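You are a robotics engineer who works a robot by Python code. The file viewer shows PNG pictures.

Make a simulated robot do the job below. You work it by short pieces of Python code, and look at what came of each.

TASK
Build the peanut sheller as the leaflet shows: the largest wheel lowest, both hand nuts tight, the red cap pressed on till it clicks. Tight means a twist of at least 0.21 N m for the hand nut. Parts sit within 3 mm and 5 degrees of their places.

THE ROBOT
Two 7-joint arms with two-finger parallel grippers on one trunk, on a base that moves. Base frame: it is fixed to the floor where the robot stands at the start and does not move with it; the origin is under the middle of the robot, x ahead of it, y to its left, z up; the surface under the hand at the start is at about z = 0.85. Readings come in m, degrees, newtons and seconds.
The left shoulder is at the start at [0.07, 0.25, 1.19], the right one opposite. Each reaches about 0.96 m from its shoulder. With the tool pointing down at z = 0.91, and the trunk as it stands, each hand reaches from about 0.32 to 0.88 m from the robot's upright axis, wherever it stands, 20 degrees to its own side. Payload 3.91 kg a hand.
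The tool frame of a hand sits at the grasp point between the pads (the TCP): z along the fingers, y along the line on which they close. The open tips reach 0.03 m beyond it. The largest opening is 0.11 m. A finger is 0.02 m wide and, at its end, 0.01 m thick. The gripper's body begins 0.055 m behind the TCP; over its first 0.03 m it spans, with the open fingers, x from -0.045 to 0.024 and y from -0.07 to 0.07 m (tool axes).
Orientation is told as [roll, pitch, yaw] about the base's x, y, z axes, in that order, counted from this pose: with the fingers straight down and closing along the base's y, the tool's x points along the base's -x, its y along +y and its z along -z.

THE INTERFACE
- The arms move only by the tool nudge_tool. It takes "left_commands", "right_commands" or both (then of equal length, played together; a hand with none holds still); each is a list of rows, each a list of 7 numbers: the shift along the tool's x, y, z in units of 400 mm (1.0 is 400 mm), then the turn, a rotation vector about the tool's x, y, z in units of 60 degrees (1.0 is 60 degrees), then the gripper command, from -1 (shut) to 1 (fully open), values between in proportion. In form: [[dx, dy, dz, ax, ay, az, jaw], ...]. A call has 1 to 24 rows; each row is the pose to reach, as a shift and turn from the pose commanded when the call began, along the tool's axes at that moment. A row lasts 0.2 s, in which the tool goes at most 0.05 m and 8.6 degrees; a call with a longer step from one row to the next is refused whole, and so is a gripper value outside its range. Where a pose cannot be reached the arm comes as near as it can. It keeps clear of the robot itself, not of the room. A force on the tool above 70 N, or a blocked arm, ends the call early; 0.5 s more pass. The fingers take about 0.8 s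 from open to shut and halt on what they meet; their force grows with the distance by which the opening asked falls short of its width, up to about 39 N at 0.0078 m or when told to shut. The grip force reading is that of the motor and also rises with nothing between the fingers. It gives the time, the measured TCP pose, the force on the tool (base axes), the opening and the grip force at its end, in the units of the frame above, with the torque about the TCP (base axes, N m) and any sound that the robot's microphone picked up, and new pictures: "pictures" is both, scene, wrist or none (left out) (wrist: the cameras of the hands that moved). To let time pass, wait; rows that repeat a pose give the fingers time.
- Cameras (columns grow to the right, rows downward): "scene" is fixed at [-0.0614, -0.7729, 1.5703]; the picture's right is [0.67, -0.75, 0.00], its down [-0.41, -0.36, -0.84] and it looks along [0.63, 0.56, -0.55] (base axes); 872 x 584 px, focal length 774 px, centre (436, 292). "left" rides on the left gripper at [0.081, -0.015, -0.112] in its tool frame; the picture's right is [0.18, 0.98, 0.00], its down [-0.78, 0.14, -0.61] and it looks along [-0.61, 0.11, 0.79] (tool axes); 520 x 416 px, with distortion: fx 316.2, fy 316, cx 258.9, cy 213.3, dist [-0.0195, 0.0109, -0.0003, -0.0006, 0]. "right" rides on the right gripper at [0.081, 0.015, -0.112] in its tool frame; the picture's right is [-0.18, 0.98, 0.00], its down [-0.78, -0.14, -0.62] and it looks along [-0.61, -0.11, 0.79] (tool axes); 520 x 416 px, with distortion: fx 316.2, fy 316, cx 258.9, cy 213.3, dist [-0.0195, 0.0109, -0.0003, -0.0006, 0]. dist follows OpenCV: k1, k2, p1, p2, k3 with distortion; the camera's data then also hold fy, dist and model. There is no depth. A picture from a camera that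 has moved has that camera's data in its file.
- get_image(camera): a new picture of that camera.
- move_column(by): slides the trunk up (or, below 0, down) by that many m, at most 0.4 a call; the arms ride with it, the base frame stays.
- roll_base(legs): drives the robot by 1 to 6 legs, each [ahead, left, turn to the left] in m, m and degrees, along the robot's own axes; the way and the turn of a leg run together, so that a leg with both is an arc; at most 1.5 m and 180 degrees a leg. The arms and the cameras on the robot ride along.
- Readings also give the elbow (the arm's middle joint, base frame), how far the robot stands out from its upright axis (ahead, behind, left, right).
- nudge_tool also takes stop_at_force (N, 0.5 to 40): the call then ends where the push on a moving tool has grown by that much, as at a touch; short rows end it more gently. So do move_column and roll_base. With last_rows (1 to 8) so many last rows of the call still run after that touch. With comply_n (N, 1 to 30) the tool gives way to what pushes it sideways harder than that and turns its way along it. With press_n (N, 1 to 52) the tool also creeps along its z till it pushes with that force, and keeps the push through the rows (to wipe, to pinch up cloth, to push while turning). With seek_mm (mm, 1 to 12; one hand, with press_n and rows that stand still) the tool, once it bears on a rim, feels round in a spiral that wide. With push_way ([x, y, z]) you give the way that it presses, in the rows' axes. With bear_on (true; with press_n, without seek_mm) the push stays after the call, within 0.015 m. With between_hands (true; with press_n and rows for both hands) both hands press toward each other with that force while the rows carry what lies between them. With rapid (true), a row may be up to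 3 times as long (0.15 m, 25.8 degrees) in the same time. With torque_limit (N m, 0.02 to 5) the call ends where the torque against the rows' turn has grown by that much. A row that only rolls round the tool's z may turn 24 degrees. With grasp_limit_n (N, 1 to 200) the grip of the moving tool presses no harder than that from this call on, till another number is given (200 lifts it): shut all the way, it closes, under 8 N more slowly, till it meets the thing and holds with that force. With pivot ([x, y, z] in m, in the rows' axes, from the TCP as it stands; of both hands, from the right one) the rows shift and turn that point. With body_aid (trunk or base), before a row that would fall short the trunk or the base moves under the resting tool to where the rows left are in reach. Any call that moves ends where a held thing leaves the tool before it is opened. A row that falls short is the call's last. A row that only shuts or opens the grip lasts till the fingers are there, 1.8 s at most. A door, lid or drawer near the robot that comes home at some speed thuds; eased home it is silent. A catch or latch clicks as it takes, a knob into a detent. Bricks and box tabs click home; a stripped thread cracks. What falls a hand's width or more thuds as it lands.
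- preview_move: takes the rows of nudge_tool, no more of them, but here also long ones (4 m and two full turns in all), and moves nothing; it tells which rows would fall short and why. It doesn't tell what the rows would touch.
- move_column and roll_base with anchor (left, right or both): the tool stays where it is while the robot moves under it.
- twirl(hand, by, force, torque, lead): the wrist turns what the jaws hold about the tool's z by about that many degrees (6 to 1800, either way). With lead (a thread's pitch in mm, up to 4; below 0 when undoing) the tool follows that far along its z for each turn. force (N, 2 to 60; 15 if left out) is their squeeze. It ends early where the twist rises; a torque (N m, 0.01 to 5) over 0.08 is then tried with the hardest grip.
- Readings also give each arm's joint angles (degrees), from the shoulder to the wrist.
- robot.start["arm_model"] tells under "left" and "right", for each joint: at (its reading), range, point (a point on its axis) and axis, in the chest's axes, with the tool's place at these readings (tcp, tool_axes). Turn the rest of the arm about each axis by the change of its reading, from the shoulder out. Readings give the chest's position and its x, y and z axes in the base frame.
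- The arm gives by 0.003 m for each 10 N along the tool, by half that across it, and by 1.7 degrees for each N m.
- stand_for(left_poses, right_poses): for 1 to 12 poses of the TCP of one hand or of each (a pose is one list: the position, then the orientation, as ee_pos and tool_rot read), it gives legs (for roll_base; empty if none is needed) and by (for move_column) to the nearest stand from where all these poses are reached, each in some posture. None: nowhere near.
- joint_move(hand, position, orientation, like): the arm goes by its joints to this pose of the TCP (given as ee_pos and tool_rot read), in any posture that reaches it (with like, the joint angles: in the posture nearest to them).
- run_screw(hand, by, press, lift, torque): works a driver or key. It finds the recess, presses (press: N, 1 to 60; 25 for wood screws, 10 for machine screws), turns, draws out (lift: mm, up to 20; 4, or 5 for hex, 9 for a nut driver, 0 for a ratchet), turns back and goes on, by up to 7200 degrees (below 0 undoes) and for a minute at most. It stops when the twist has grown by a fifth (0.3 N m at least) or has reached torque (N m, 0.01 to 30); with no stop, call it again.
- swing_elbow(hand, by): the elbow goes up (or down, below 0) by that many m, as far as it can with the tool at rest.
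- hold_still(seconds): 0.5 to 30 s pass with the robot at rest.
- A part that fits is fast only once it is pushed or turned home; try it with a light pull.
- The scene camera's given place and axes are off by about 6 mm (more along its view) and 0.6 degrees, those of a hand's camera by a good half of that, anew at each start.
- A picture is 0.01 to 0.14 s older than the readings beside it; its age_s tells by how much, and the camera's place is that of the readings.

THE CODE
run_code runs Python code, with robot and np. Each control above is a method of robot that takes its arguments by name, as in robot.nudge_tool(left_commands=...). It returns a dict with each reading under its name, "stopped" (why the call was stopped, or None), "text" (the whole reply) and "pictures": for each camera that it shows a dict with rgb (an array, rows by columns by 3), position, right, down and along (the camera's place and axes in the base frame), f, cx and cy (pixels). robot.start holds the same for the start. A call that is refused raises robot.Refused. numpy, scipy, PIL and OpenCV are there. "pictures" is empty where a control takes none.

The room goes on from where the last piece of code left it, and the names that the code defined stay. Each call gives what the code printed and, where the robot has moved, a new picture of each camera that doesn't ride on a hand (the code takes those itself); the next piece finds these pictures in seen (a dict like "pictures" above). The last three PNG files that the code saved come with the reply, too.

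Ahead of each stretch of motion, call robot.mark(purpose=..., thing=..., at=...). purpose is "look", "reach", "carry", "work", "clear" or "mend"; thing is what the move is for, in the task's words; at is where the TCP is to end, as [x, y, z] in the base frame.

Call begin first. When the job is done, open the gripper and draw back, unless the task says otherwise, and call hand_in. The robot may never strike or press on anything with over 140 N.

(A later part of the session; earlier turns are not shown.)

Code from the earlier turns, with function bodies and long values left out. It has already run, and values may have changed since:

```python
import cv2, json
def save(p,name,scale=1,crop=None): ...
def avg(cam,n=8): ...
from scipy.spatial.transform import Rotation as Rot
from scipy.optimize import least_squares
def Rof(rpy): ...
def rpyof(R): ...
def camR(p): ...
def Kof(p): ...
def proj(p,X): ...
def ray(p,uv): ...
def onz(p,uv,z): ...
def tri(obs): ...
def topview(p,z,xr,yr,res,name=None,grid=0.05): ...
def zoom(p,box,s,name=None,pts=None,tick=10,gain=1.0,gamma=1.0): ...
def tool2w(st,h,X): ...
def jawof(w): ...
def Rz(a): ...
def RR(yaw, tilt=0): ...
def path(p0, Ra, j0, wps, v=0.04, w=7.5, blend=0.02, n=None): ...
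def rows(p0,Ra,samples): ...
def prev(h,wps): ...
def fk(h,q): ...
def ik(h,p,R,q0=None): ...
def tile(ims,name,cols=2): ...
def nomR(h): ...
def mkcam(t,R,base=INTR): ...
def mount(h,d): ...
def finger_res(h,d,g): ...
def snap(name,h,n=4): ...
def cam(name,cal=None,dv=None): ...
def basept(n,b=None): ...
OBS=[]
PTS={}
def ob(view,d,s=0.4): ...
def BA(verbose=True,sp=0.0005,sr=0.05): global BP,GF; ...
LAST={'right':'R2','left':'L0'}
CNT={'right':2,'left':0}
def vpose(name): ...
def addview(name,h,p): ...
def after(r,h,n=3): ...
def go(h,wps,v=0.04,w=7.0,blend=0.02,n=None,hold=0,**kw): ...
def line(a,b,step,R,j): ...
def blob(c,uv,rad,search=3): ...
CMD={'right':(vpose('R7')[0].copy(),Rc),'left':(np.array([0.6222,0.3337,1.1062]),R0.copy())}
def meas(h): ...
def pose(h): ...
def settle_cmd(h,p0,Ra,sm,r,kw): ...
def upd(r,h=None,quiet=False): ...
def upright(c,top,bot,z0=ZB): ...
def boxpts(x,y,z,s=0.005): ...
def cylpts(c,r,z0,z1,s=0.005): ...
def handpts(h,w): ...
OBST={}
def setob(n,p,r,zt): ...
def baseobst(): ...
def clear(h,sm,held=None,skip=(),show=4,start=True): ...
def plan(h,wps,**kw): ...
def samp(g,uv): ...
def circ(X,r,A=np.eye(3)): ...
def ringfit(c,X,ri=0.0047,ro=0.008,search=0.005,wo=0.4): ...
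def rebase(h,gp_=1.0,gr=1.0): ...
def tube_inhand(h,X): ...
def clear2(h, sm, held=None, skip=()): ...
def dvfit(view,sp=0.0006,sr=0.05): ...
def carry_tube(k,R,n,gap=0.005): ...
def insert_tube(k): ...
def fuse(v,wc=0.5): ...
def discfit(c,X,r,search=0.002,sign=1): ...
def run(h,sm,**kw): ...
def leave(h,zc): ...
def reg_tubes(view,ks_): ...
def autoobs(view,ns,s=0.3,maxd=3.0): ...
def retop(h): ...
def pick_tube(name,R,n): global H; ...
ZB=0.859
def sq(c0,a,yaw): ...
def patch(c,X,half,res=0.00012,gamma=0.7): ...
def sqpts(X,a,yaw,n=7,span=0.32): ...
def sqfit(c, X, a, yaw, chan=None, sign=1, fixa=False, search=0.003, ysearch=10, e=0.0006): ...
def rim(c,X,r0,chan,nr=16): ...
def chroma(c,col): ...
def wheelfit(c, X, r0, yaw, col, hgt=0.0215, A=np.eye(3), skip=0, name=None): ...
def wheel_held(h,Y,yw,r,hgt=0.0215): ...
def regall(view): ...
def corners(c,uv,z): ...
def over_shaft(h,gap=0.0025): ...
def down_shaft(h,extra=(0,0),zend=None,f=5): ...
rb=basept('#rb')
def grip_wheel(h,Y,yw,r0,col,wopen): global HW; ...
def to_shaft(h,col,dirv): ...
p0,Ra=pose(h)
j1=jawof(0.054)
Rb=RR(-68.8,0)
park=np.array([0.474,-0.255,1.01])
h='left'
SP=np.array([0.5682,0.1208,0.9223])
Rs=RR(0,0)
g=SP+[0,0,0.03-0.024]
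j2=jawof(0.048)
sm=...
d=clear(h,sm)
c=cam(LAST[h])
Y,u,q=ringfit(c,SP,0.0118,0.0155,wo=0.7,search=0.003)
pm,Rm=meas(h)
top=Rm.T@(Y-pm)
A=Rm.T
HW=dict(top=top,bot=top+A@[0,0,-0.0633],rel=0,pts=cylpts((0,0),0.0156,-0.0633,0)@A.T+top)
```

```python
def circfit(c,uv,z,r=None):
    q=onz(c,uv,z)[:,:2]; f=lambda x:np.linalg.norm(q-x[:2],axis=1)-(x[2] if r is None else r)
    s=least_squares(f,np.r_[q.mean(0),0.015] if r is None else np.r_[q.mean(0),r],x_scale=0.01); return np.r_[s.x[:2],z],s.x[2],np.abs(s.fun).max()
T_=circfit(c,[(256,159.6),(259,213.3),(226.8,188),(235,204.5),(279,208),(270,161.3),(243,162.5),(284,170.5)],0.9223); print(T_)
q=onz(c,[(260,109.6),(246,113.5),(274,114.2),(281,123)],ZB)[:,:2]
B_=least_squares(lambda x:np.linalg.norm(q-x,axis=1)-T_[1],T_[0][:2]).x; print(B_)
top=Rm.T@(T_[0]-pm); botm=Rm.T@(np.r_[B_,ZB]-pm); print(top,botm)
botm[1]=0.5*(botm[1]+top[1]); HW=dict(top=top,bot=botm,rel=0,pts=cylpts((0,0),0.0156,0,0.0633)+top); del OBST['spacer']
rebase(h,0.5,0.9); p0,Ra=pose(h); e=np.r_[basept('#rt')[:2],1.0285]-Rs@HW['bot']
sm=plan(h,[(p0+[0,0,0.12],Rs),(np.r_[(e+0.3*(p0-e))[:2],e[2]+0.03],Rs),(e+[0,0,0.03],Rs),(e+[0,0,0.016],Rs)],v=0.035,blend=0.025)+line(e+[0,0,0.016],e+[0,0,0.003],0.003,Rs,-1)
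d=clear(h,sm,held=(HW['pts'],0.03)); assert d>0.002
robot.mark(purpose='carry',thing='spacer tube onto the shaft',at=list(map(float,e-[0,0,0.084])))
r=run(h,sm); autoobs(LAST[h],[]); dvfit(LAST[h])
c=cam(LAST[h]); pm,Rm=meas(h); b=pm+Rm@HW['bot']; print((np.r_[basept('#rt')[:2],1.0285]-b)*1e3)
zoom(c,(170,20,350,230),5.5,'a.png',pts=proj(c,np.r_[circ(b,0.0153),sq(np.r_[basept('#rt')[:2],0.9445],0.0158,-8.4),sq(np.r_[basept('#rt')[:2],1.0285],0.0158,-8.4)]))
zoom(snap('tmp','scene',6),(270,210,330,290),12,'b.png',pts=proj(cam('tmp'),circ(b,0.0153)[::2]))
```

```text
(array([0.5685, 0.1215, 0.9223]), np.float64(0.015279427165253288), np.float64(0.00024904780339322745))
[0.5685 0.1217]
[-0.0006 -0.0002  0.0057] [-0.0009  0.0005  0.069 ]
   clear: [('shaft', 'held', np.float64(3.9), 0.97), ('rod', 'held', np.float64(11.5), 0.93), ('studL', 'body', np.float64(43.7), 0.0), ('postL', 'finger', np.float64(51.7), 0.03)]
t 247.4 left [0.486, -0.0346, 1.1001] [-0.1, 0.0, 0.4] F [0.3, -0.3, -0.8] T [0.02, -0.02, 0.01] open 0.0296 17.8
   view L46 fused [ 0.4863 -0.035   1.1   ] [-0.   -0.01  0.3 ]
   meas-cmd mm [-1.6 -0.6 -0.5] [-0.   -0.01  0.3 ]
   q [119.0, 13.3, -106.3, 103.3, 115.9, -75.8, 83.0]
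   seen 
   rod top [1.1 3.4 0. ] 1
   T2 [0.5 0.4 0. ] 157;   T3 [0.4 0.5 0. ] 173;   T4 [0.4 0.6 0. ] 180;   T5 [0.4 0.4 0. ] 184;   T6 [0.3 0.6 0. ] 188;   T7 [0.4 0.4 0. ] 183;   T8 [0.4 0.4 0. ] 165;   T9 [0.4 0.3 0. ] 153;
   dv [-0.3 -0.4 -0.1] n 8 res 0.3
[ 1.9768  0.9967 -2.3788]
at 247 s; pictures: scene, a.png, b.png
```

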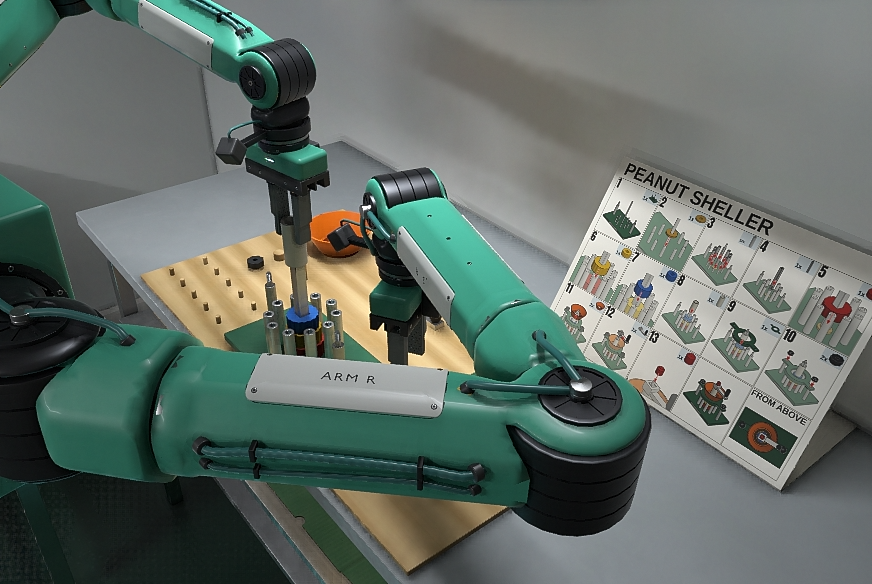

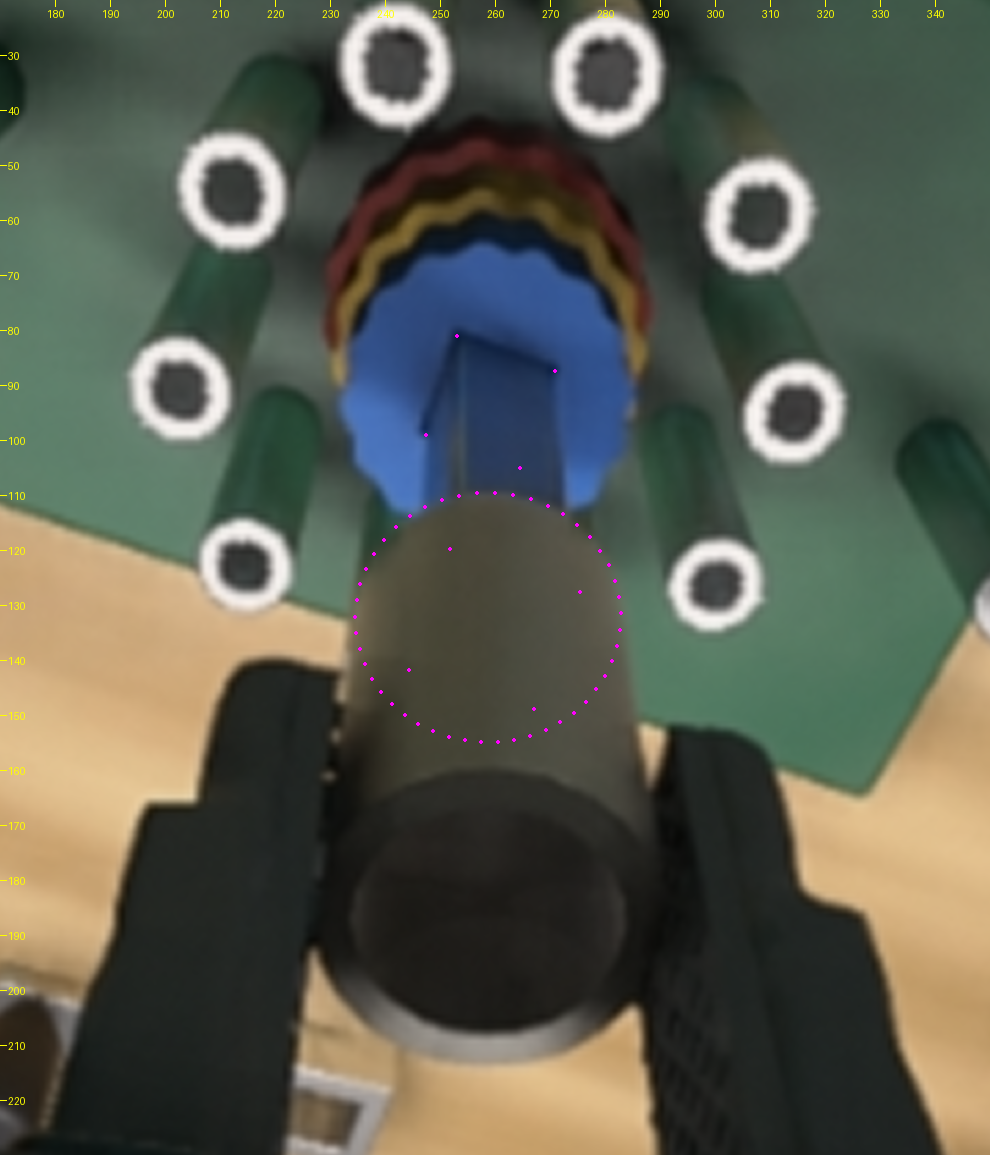

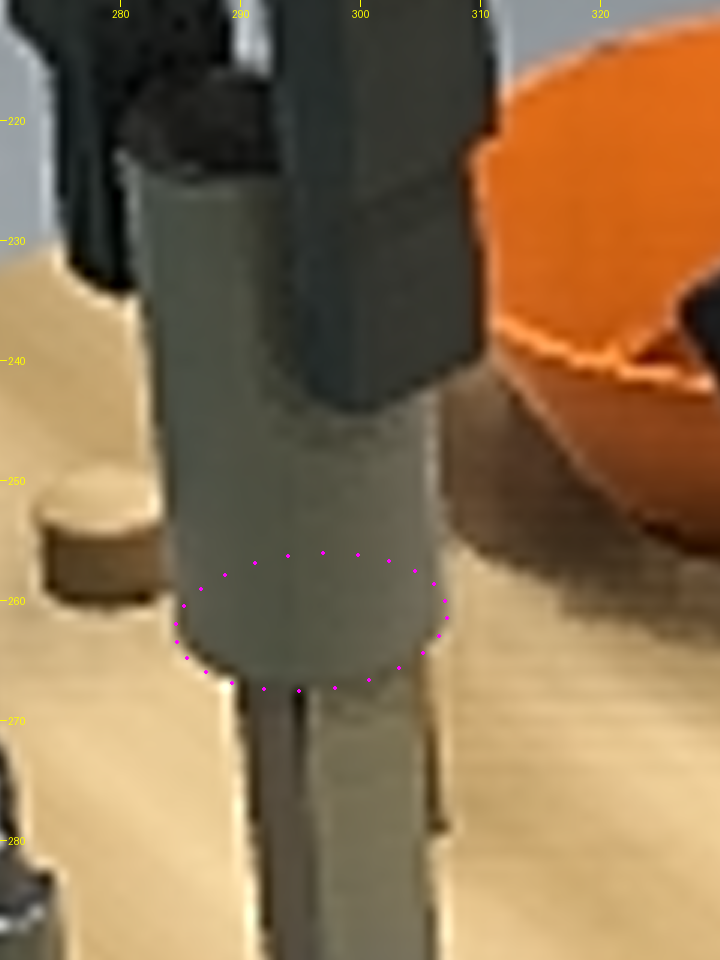

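```python
h='left'; p0,Ra=pose(h); pm,Rm=meas(h); e=np.r_[basept('#rt')[:2],1.0285]-(pm+Rm@HW['bot']); a=p0+np.r_[e[:2]+0.3*(pm-p0)[:2],0]; zt=e[2]+0.5*(pm-p0)[2]
sm=[(p0+(a-p0)*0.6,Ra,-1),(a-[0,0,0.0005],Ra,-1)]+line(a-[0,0,0.0005],a+[0,0,zt-0.006],0.0015,Ra,-1)
sm+=line(sm[-1][0],a+[0,0,zt-0.084+0.005],0.011,Ra,-1); sm+=line(sm[-1][0],a+[0,0,zt-0.084-0.002],0.0014,Ra,-1); print(len(sm))
r=run(h,sm,stop_at_force=6); pm,Rm=meas(h); print(pm+Rm@HW['bot'])
zoom(snap('tmp','scene',6),(240,230,360,360),7,'b.png'); zoom(cam(LAST[h]),(120,20,400,260),4.5,'a.png',gamma=0.8)
```

```text
20
t 253.8 left [0.488, -0.0329, 1.0139] [-0.1, 0.0, 0.4] F [-0.8, 0.0, -0.7] T [0.01, 0.01, 0.01] open 0.0296 17.6
    ["stopped in row 20 (left hand): the force on the tool changed by as much as was asked; the commanded pose now lies on the row's line, as far along as the tool got"]
   view L47 fused [ 0.4883 -0.0343  1.0141] [-0.05 -0.05  0.31]
   meas-cmd mm [-1.1 -0.6  0. ] [-0.05 -0.05  0.31]
   q [112.4, 11.7, -111.8, 105.0, 107.9, -68.8, 86.0]
[ 0.4892 -0.0342  0.9451]
at 254 s; pictures: scene, b.png, a.png
```

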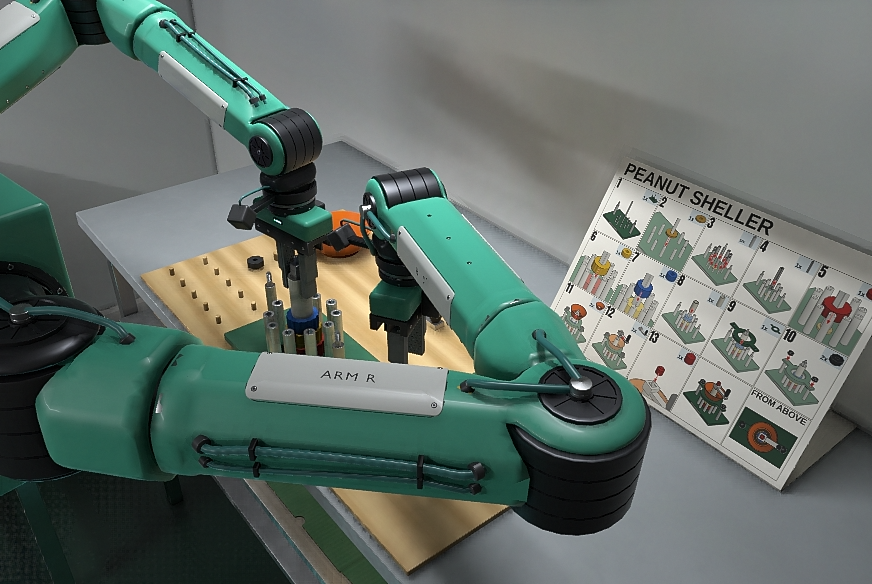

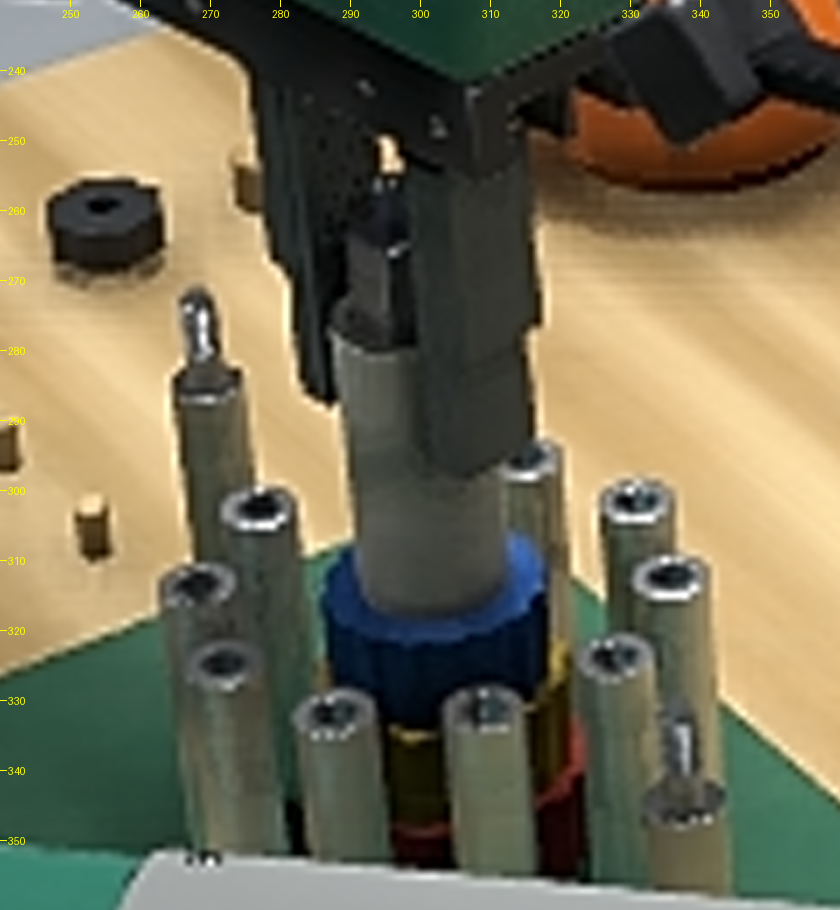

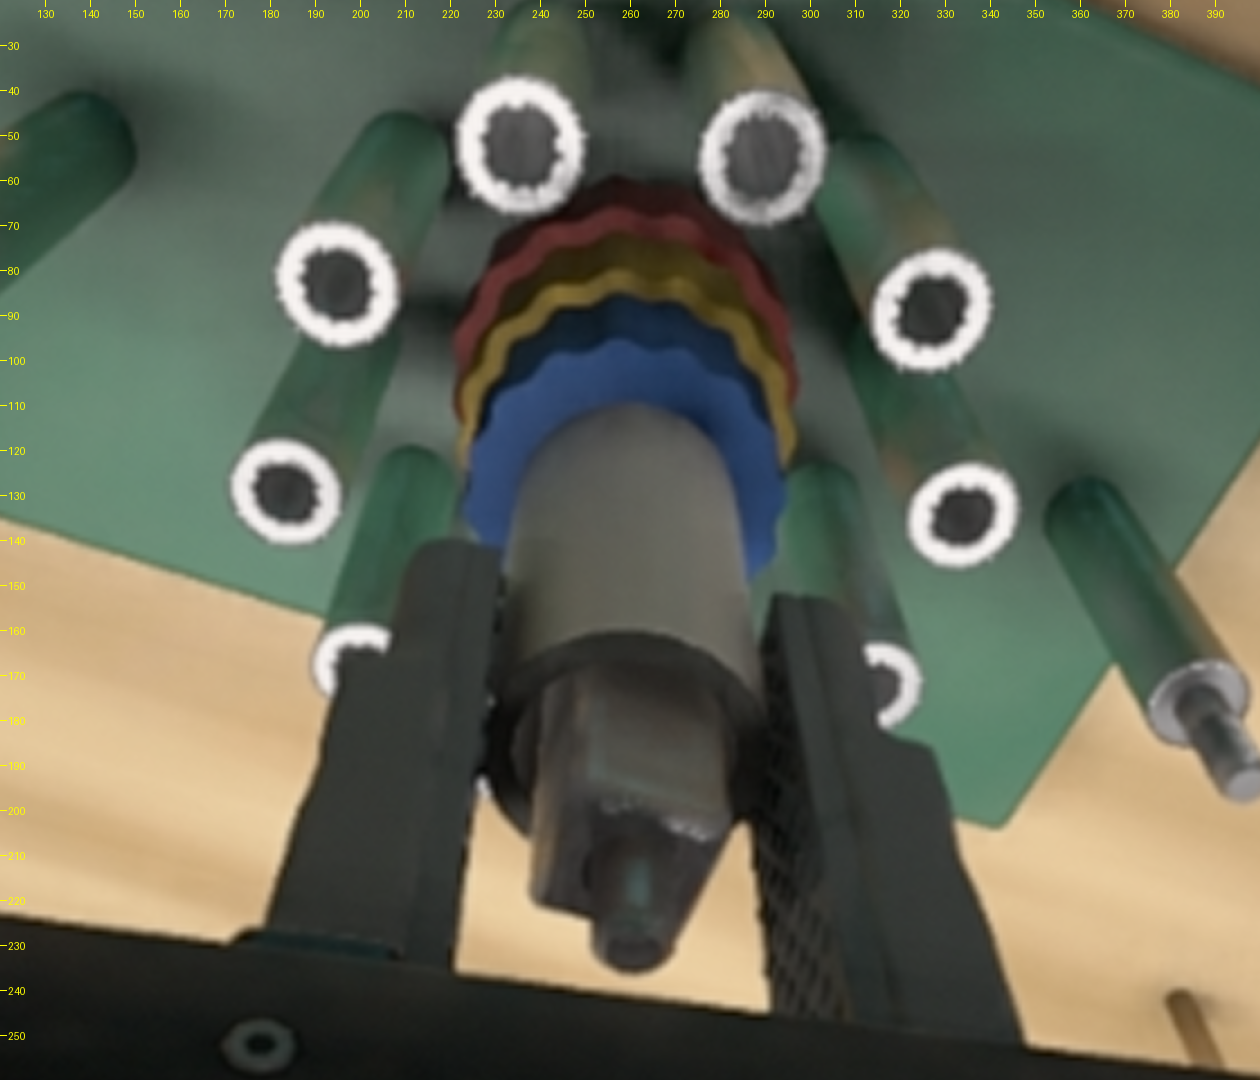

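```python
h='left'; rebase(h,0.5,0.8); p0,Ra=pose(h); j1=jawof(0.04); park=np.array([0.515,0.21,1.07])
setob('spacer',rb,0.017,1.0085)
robot.mark(purpose='clear',thing='spacer tube',at=list(map(float,park)))
sm=[(p0,Ra,j1)]+path(p0,Ra,j1,[(np.r_[p0[:2],1.105],Ra),(park,RR(0,0),jawof(0.044))],v=0.04,blend=0.025)
d=clear(h,sm); assert d>0.002
r=run(h,sm)
ob('R24',{'brN':(198.9,39.6),'brF':(422.7,134.4),'brc1':(173.5,53.3),'brc2':(182.2,7.6),'brc3':(238.3,78),'brc4':(251,38.7),'brc5':(400.3,103.5),'brc6':(448.3,125.7),'brc7':(426.2,154.5),'brc8':(379.2,135.2)},0.5)
ob('R21',{'brF':(124,181)},0.5); ob('R14',{'brF':(118.6,172.2)},0.5); ob('R10',{'brF':(420.5,182)},0.5); ob('R0',{'brF':(223.2,163)},0.5)
OBS[:]=[o for o in OBS if not(o[1][0]=='T')]
print(tri([(cam(o[0]),o[2]) for o in OBS if o[1]=='brF'])); print(tri([(cam(o[0]),o[2]) for o in OBS if o[1]=='brN']))
topview(cam('R24'),0.875,(0.40,0.65),(-0.33,-0.16),0.0002,'a.png',grid=0.02)
zoom(cam(LAST[h]),(0,0,520,300),2.7,'b.png',tick=20,pts=proj(cam(LAST[h]),[basept(n) for n in('#rt','#stL','#stR','#shL')]))
zoom(cam('S7'),(340,360,500,460),8,'c.png')
```

```text
clear: [('spacer', 'finger', np.float64(2.8), 0.0), ('shaft', 'finger', np.float64(8.2), 0.0), ('rod', 'finger', np.float64(16.1), 0.0), ('studL', 'finger', np.float64(61.5), 0.0)]
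t 256.8 left [0.5152, 0.2097, 1.0689] [-0.1, 0.0, -0.3] F [-0.8, 0.0, -0.2] T [-0.02, -0.01, -0.01] open 0.044 0.1
   view L48 fused [0.5149 0.2092 1.0695] [-0.05  0.02 -0.33]
   meas-cmd mm [-0.1 -0.8 -0.5] [-0.05  0.02 -0.33]
   q [119.0, 46.4, -114.3, 114.9, 106.8, -79.6, 62.6]
(array([ 0.6164, -0.261 ,  0.8755]), [array([-0.2,  0.9]), array([-0.2,  0.3]), array([0.5, 0.1]), array([ 0.1, -0.5]), array([ 0.2, -0.2])])
(array([ 0.4304, -0.2268,  0.8748]), [array([-0.1, -0.4]), array([ 0.2, -0. ]), array([0.2, 0.1]), array([-0.1,  0.6])])
at 257 s; pictures: scene, a.png, b.png, c.png
```

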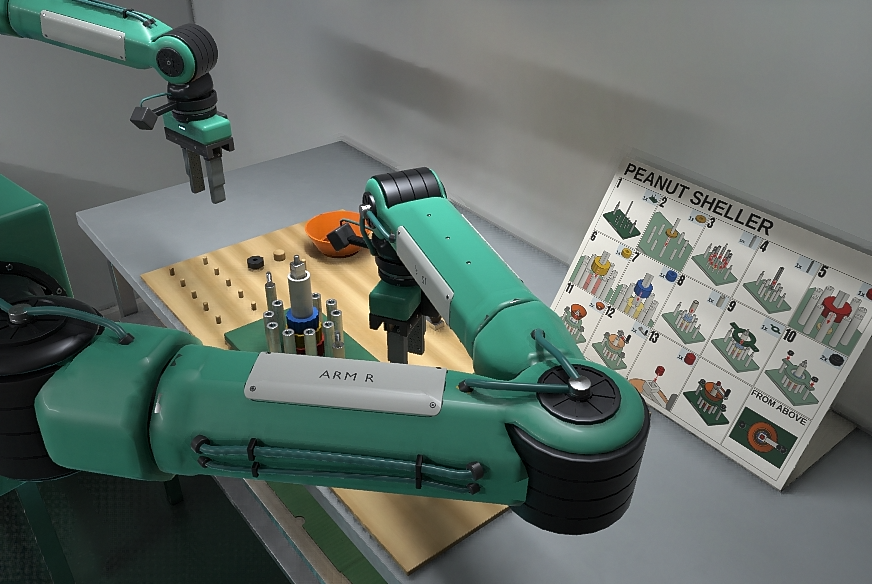

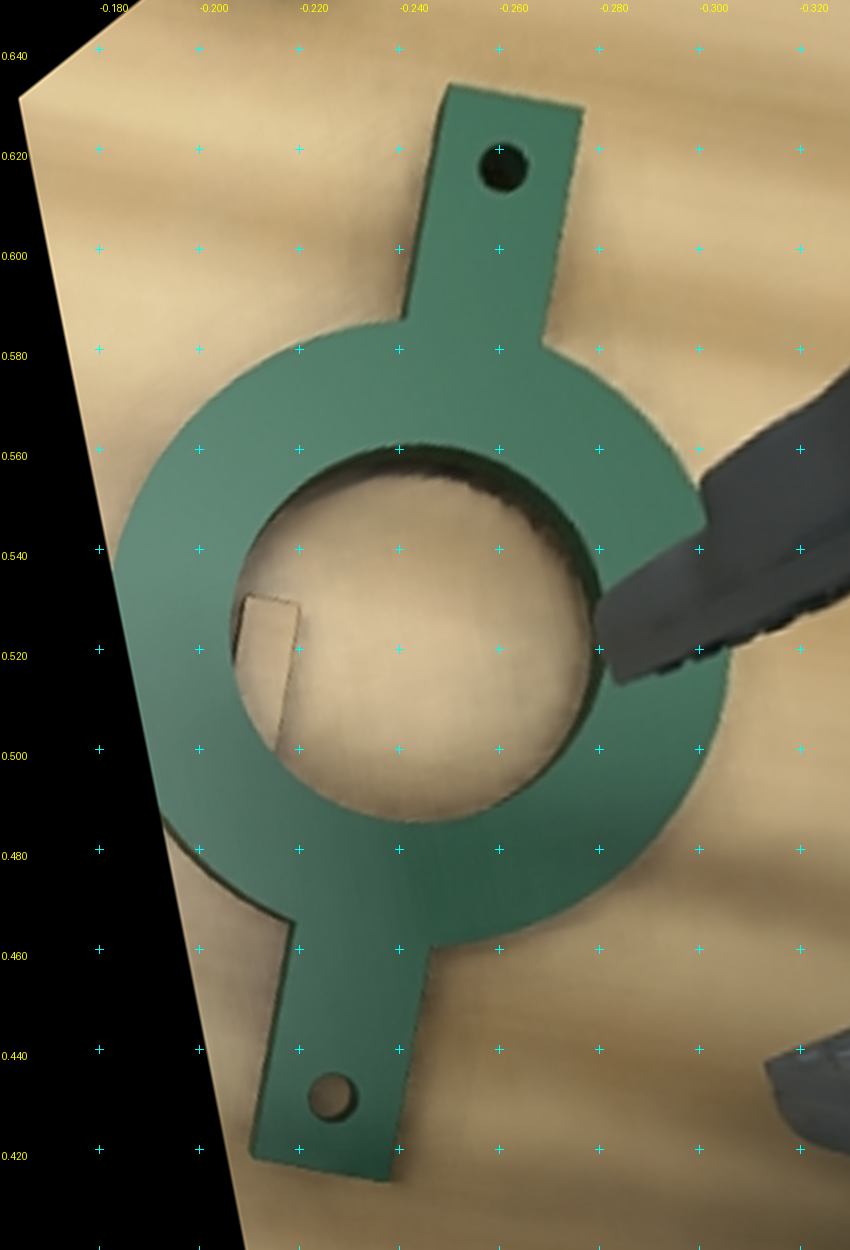

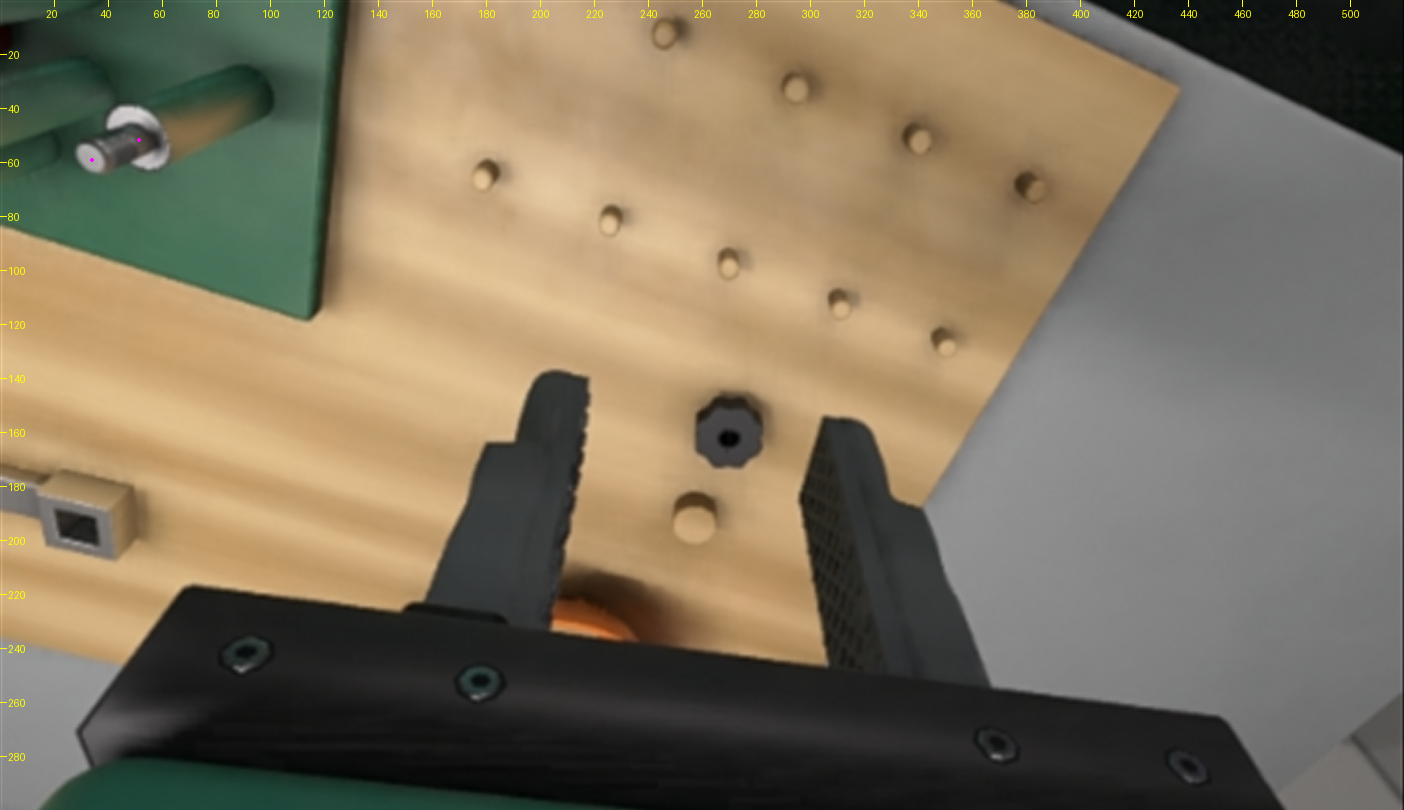

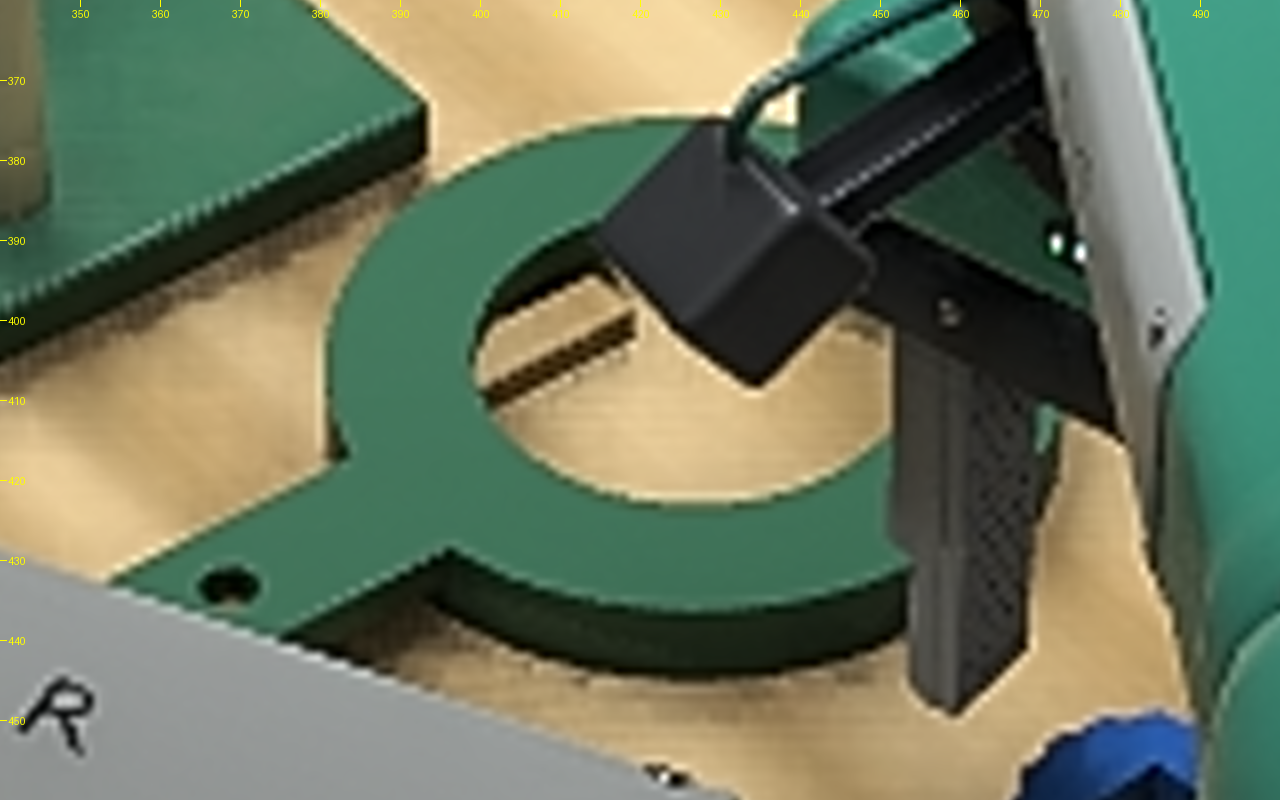

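```python
h='right'; CNT[h]+=1; LAST[h]='R%d'%CNT[h]; snap(LAST[h],h); print(meas(h)[0],CMD[h][0])
bN=np.array([0.4304,-0.2268,0.875]); bF=np.array([0.6164,-0.261,0.875]); bC=(bN+bF)/2; bA=np.degrees(np.arctan2(*(bN-bF)[1::-1])); print(bC,bA)
ga=bA+31; Rb=RR(ga-270,0); g=bC+0.05025*np.array([np.cos(np.radians(ga)),np.sin(np.radians(ga)),0])+[0,0,0.03-0.0095]; print(g,ga-270)
rebase(h,0.5,0.6); j2=jawof(0.042)
sm=plan(h,[(g+[0,0,0.06],Rb,j2),(g+[0,0,0.032],Rb)],v=0.03)+line(g+[0,0,0.032],g+[0,0,0.018],0.004,Rb,j2)
robot.mark(purpose='reach',thing='green bridge',at=list(map(float,g)))
r=run(h,sm)
def bridgepts(C,a,A=np.eye(3)):
    d=Rz(a); P=[circ([0,0,0],0.038),circ([0,0,0],0.0625),circ([0.095,0,0],0.005)[::4],circ([-0.095,0,0],0.005)[::4]]
    P+=[np.array([[s*x,t*0.014,0] for x in np.arange(0.061,0.1101,0.007) for s in(-1,1) for t in(-1,1)])]
    return C+np.concatenate(P)@(A@d).T
c=cam(LAST[h]); zoom(c,(60,0,520,270),3,'a.png',tick=20,pts=proj(c,bridgepts(bC,bA)),gamma=0.8)
```

```text
[ 0.4733 -0.2554  1.0091] [ 0.474 -0.255  1.01 ]
[ 0.5234 -0.2439  0.875 ] 169.58134254113995
[ 0.4764 -0.2616  0.8955] -69.41865745886005
t 258.7 right [0.4765, -0.263, 0.9128] [-0.1, -0.3, -69.2] F [0.1, 0.1, 0.3] T [0.01, 0.01, -0.03] open 0.042 0.0
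   view R26 fused [ 0.4765 -0.2628  0.9132] [ -0.13  -0.29 -69.18]
   meas-cmd mm [ 0.1 -1.3 -0.3] [-0.32  0.01  0.24]
   q [78.5, 58.7, -90.2, 121.5, -100.6, 84.9, -47.4]
at 259 s; pictures: scene, a.png
```

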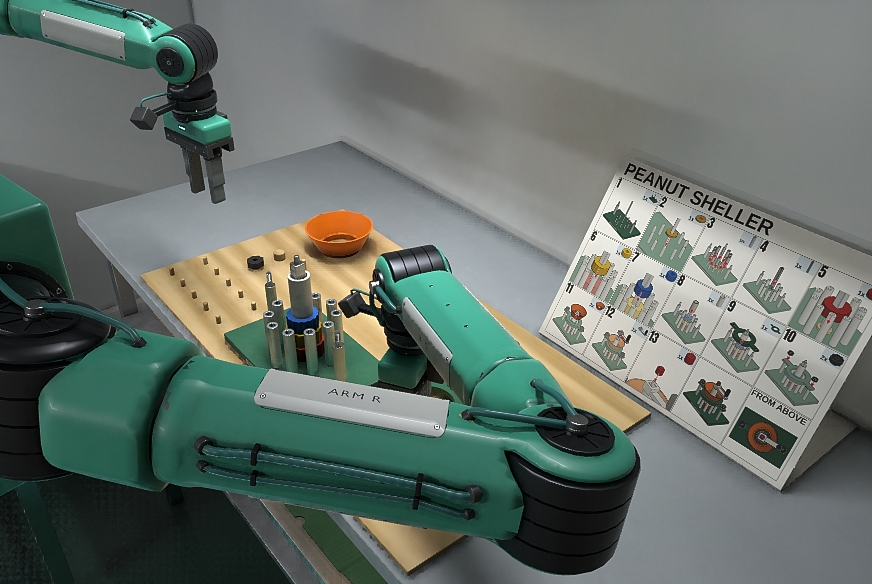

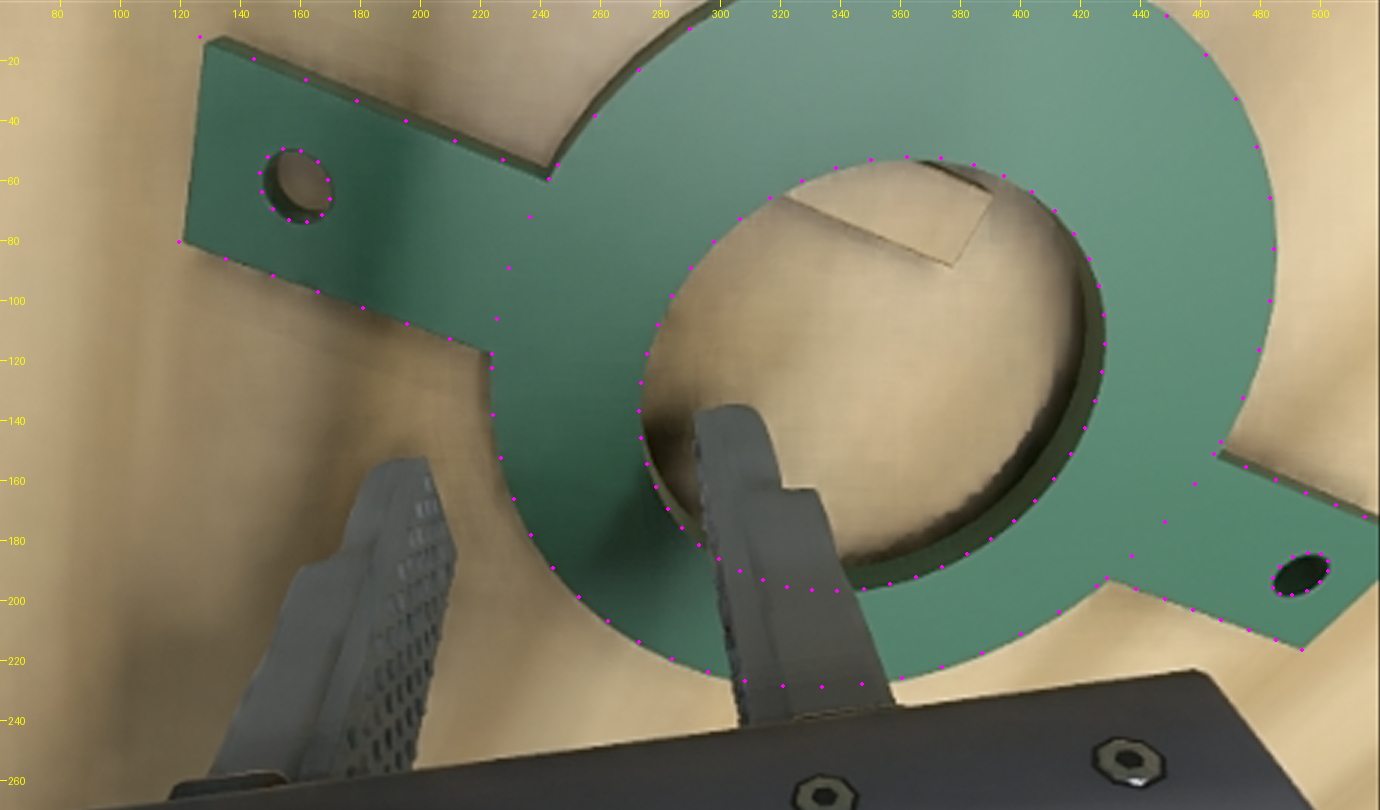

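```python
h='right'; rebase(h,0.6,0.8); p0,Ra=pose(h); g=bC+0.0496*np.array([np.cos(np.radians(ga)),np.sin(np.radians(ga)),0])+[0.0003,-0.0003,0.03-0.0095]
sm=line(p0,g+[0,0,0.006],0.004,Rb,jawof(0.038))+line(g+[0,0,0.006],g,0.002,Rb,jawof(0.036))+[(g,Rb,-1.0)]
r=run(h,sm,grasp_limit_n=200)
def greenness(c):
    I=c['rgb']+3.0; n=I/I.sum(2,keepdims=True); return (n[...,1]-n[...,0])*255
c=cam(LAST[h]); zoom(c,(60,0,520,270),3,'a.png',tick=20,pts=proj(c,bridgepts(bC,bA)),gamma=0.8)
```

```text
t 260.6 right [0.4753, -0.2604, 0.8947] [0.0, 0.0, -69.8] F [0.7, 0.6, 1.5] T [0.0, 0.04, -0.03] open 0.0251 38.4
   view R27 fused [ 0.4759 -0.2615  0.8954] [  0.05  -0.01 -69.83]
   meas-cmd mm [-1.4  0.1 -0.1] [ 0.   -0.05 -0.41]
   q [77.9, 58.4, -92.3, 121.0, -102.2, 82.4, -46.6]
at 261 s; pictures: scene, a.png
```

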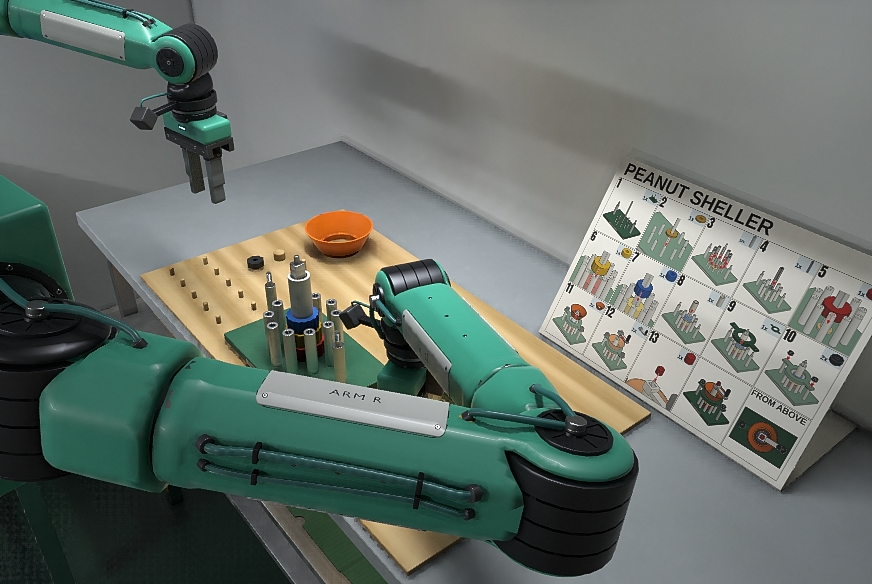

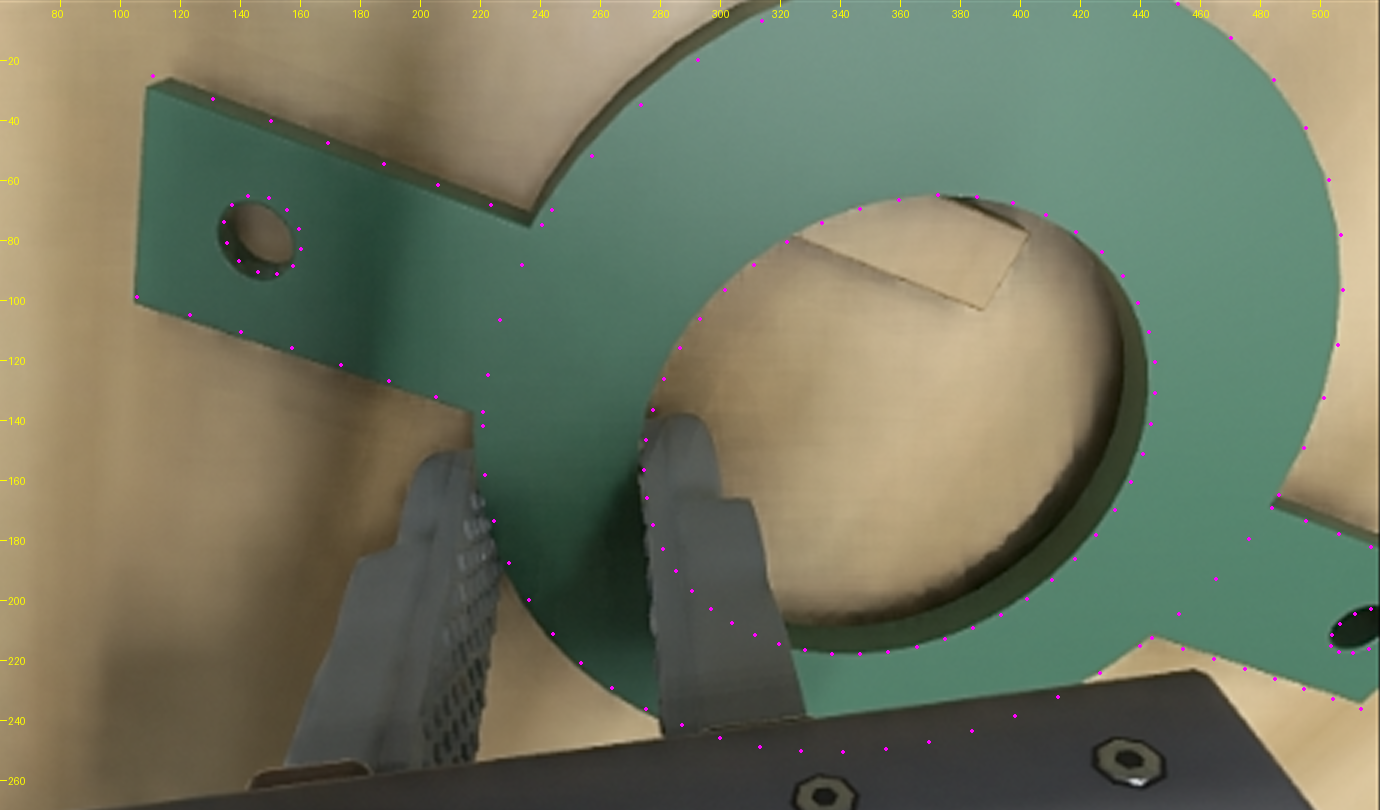

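```python
def bridge_model():
    P=[];N=[]
    a=np.radians(np.arange(0,360,4.)); U=np.c_[np.cos(a),np.sin(a),0*a]
    P+=[U*0.038];N+=[-U]
    m=np.abs(U[:,1])>0.3; P+=[U[m]*0.0625];N+=[U[m]]
    for s in(-1,1):
        P+=[U[::6]*0.005+[s*0.095,0,0]];N+=[-U[::6]]
        for t in(-1,1):
            x=np.arange(0.066,0.108,0.003); P+=[np.c_[s*x,0*x+t*0.014,0*x]];N+=[np.tile([0,t,0.],(len(x),1))]
        y=np.arange(-0.011,0.0111,0.003); P+=[np.c_[0*y+s*0.11,y,0*y]];N+=[np.tile([s,0,0.],(len(y),1))]
    return np.concatenate(P),np.concatenate(N)
BPm,BNm=bridge_model()
def bridgefit(c,C,A,dof6=True,name=None,it=4):
    # edge fit of the top face; C, A: centre and axes in the base frame
    g=cv2.GaussianBlur(c['rgb'].astype(np.float32),(0,0),0.5); C=C.copy(); A=A.copy()
    for k in range(it):
        P=C+BPm@A.T; Nw=BNm@A.T; u=proj(c,P); n=proj(c,P+Nw*0.001)-u; t=proj(c,P+np.cross(Nw,A[:,2])*0.001)-u
        n2=np.c_[t[:,1],-t[:,0]]; n2/=np.linalg.norm(n2,axis=1,keepdims=True); n2*=np.sign((n2*n).sum(1))[:,None]
        ok=(u[:,0]>5)&(u[:,0]<514)&(u[:,1]>5)&(u[:,1]<c.get('vmax',lambda x:270-0.11*x)(u[:,0]))
        w=5 if k<2 else 2.5; s=np.arange(-w,w+.01,0.25); off=[];st=[]
        for i in range(len(u)):
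            uv=u[i]+s[:,None]*n2[i]; d=np.stack([samp(g[...,j],uv+n2[i]*0.7)-samp(g[...,j],uv-n2[i]*0.7) for j in range(3)],1)
            m=np.linalg.norm(d,axis=1)*np.exp(-0.5*(s/(w*0.8))**2); j=np.argmax(m); off.append(s[j]); st.append(m[j])
        off=np.array(off); ok&=np.array(st)>10; q=u+off[:,None]*n2
        def f(x):
            Ai=A@Rot.from_rotvec(x[3:]).as_matrix(); e=((proj(c,C+x[:3]+BPm[ok]@Ai.T)-q[ok])*n2[ok]).sum(1)
            return np.r_[e/0.4,x[2:5]/(np.array([0.003,0.05,0.05]) if dof6 else 1e-6)]
        r_=least_squares(f,np.zeros(6),loss='cauchy',x_scale=[1e-3]*3+[1e-2]*3); C=C+r_.x[:3]; A=A@Rot.from_rotvec(r_.x[3:]).as_matrix()
    print('   bridge',C,'rpy',Rot.from_matrix(A).as_euler('xyz',degrees=True).round(2),'n',ok.sum(),'med',np.median(np.abs(r_.fun[:-3])*0.4).round(2))
    if name: zoom(c,(60,0,520,270),3,name,tick=20,pts=proj(c,C+BPm@A.T),gamma=0.8)
    return C,A
h='right'; C0,A0=bridgefit(cam(LAST[h]),bC,Rz(bA)); pm,Rm=meas(h); BH0=(Rm.T@(C0-pm),Rm.T@A0); print(BH0[0])
p0,Ra=pose(h); robot.mark(purpose='carry',thing='green bridge onto the two posts',at=[0.506,-0.081,0.988])
r=run(h,plan(h,[(p0+[0,0,0.10],Ra)],v=0.025)+[(p0+[0,0,0.10],Ra,-1)])
pm,Rm=meas(h); C1,A1=bridgefit(cam(LAST[h]),pm+Rm@BH0[0],Rm@BH0[1],name='a.png'); BH=(Rm.T@(C1-pm),Rm.T@A1); print(BH[0],np.degrees(Rot.from_matrix(BH[1]@BH0[1].T).as_rotvec()))
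```

```text
bridge [ 0.5223 -0.2441  0.8749] rpy [ -0.51   0.36 170.21] n 178 med 0.23
[0.0004 0.0496 0.0205]
t 262.3 right [0.4764, -0.2611, 0.9949] [-0.2, 0.0, -69.8] F [0.4, -0.3, -3.2] T [-0.04, 0.19, 0.0] open 0.0251 38.8
   view R28 fused [ 0.4761 -0.2609  0.9949] [ -0.22   0.03 -69.74]
   meas-cmd mm [-1.2  0.8 -0.6] [-0.05  0.21 -0.32]
   q [86.5, 59.2, -86.3, 123.0, -91.2, 91.6, -46.5]
   bridge [ 0.5224 -0.2433  0.9743] rpy [ -0.53   0.14 170.37] n 177 med 0.26
[0.0004 0.0496 0.0205] [-0.0818  0.0832 -0.0772]
at 262 s; pictures: scene, a.png
```

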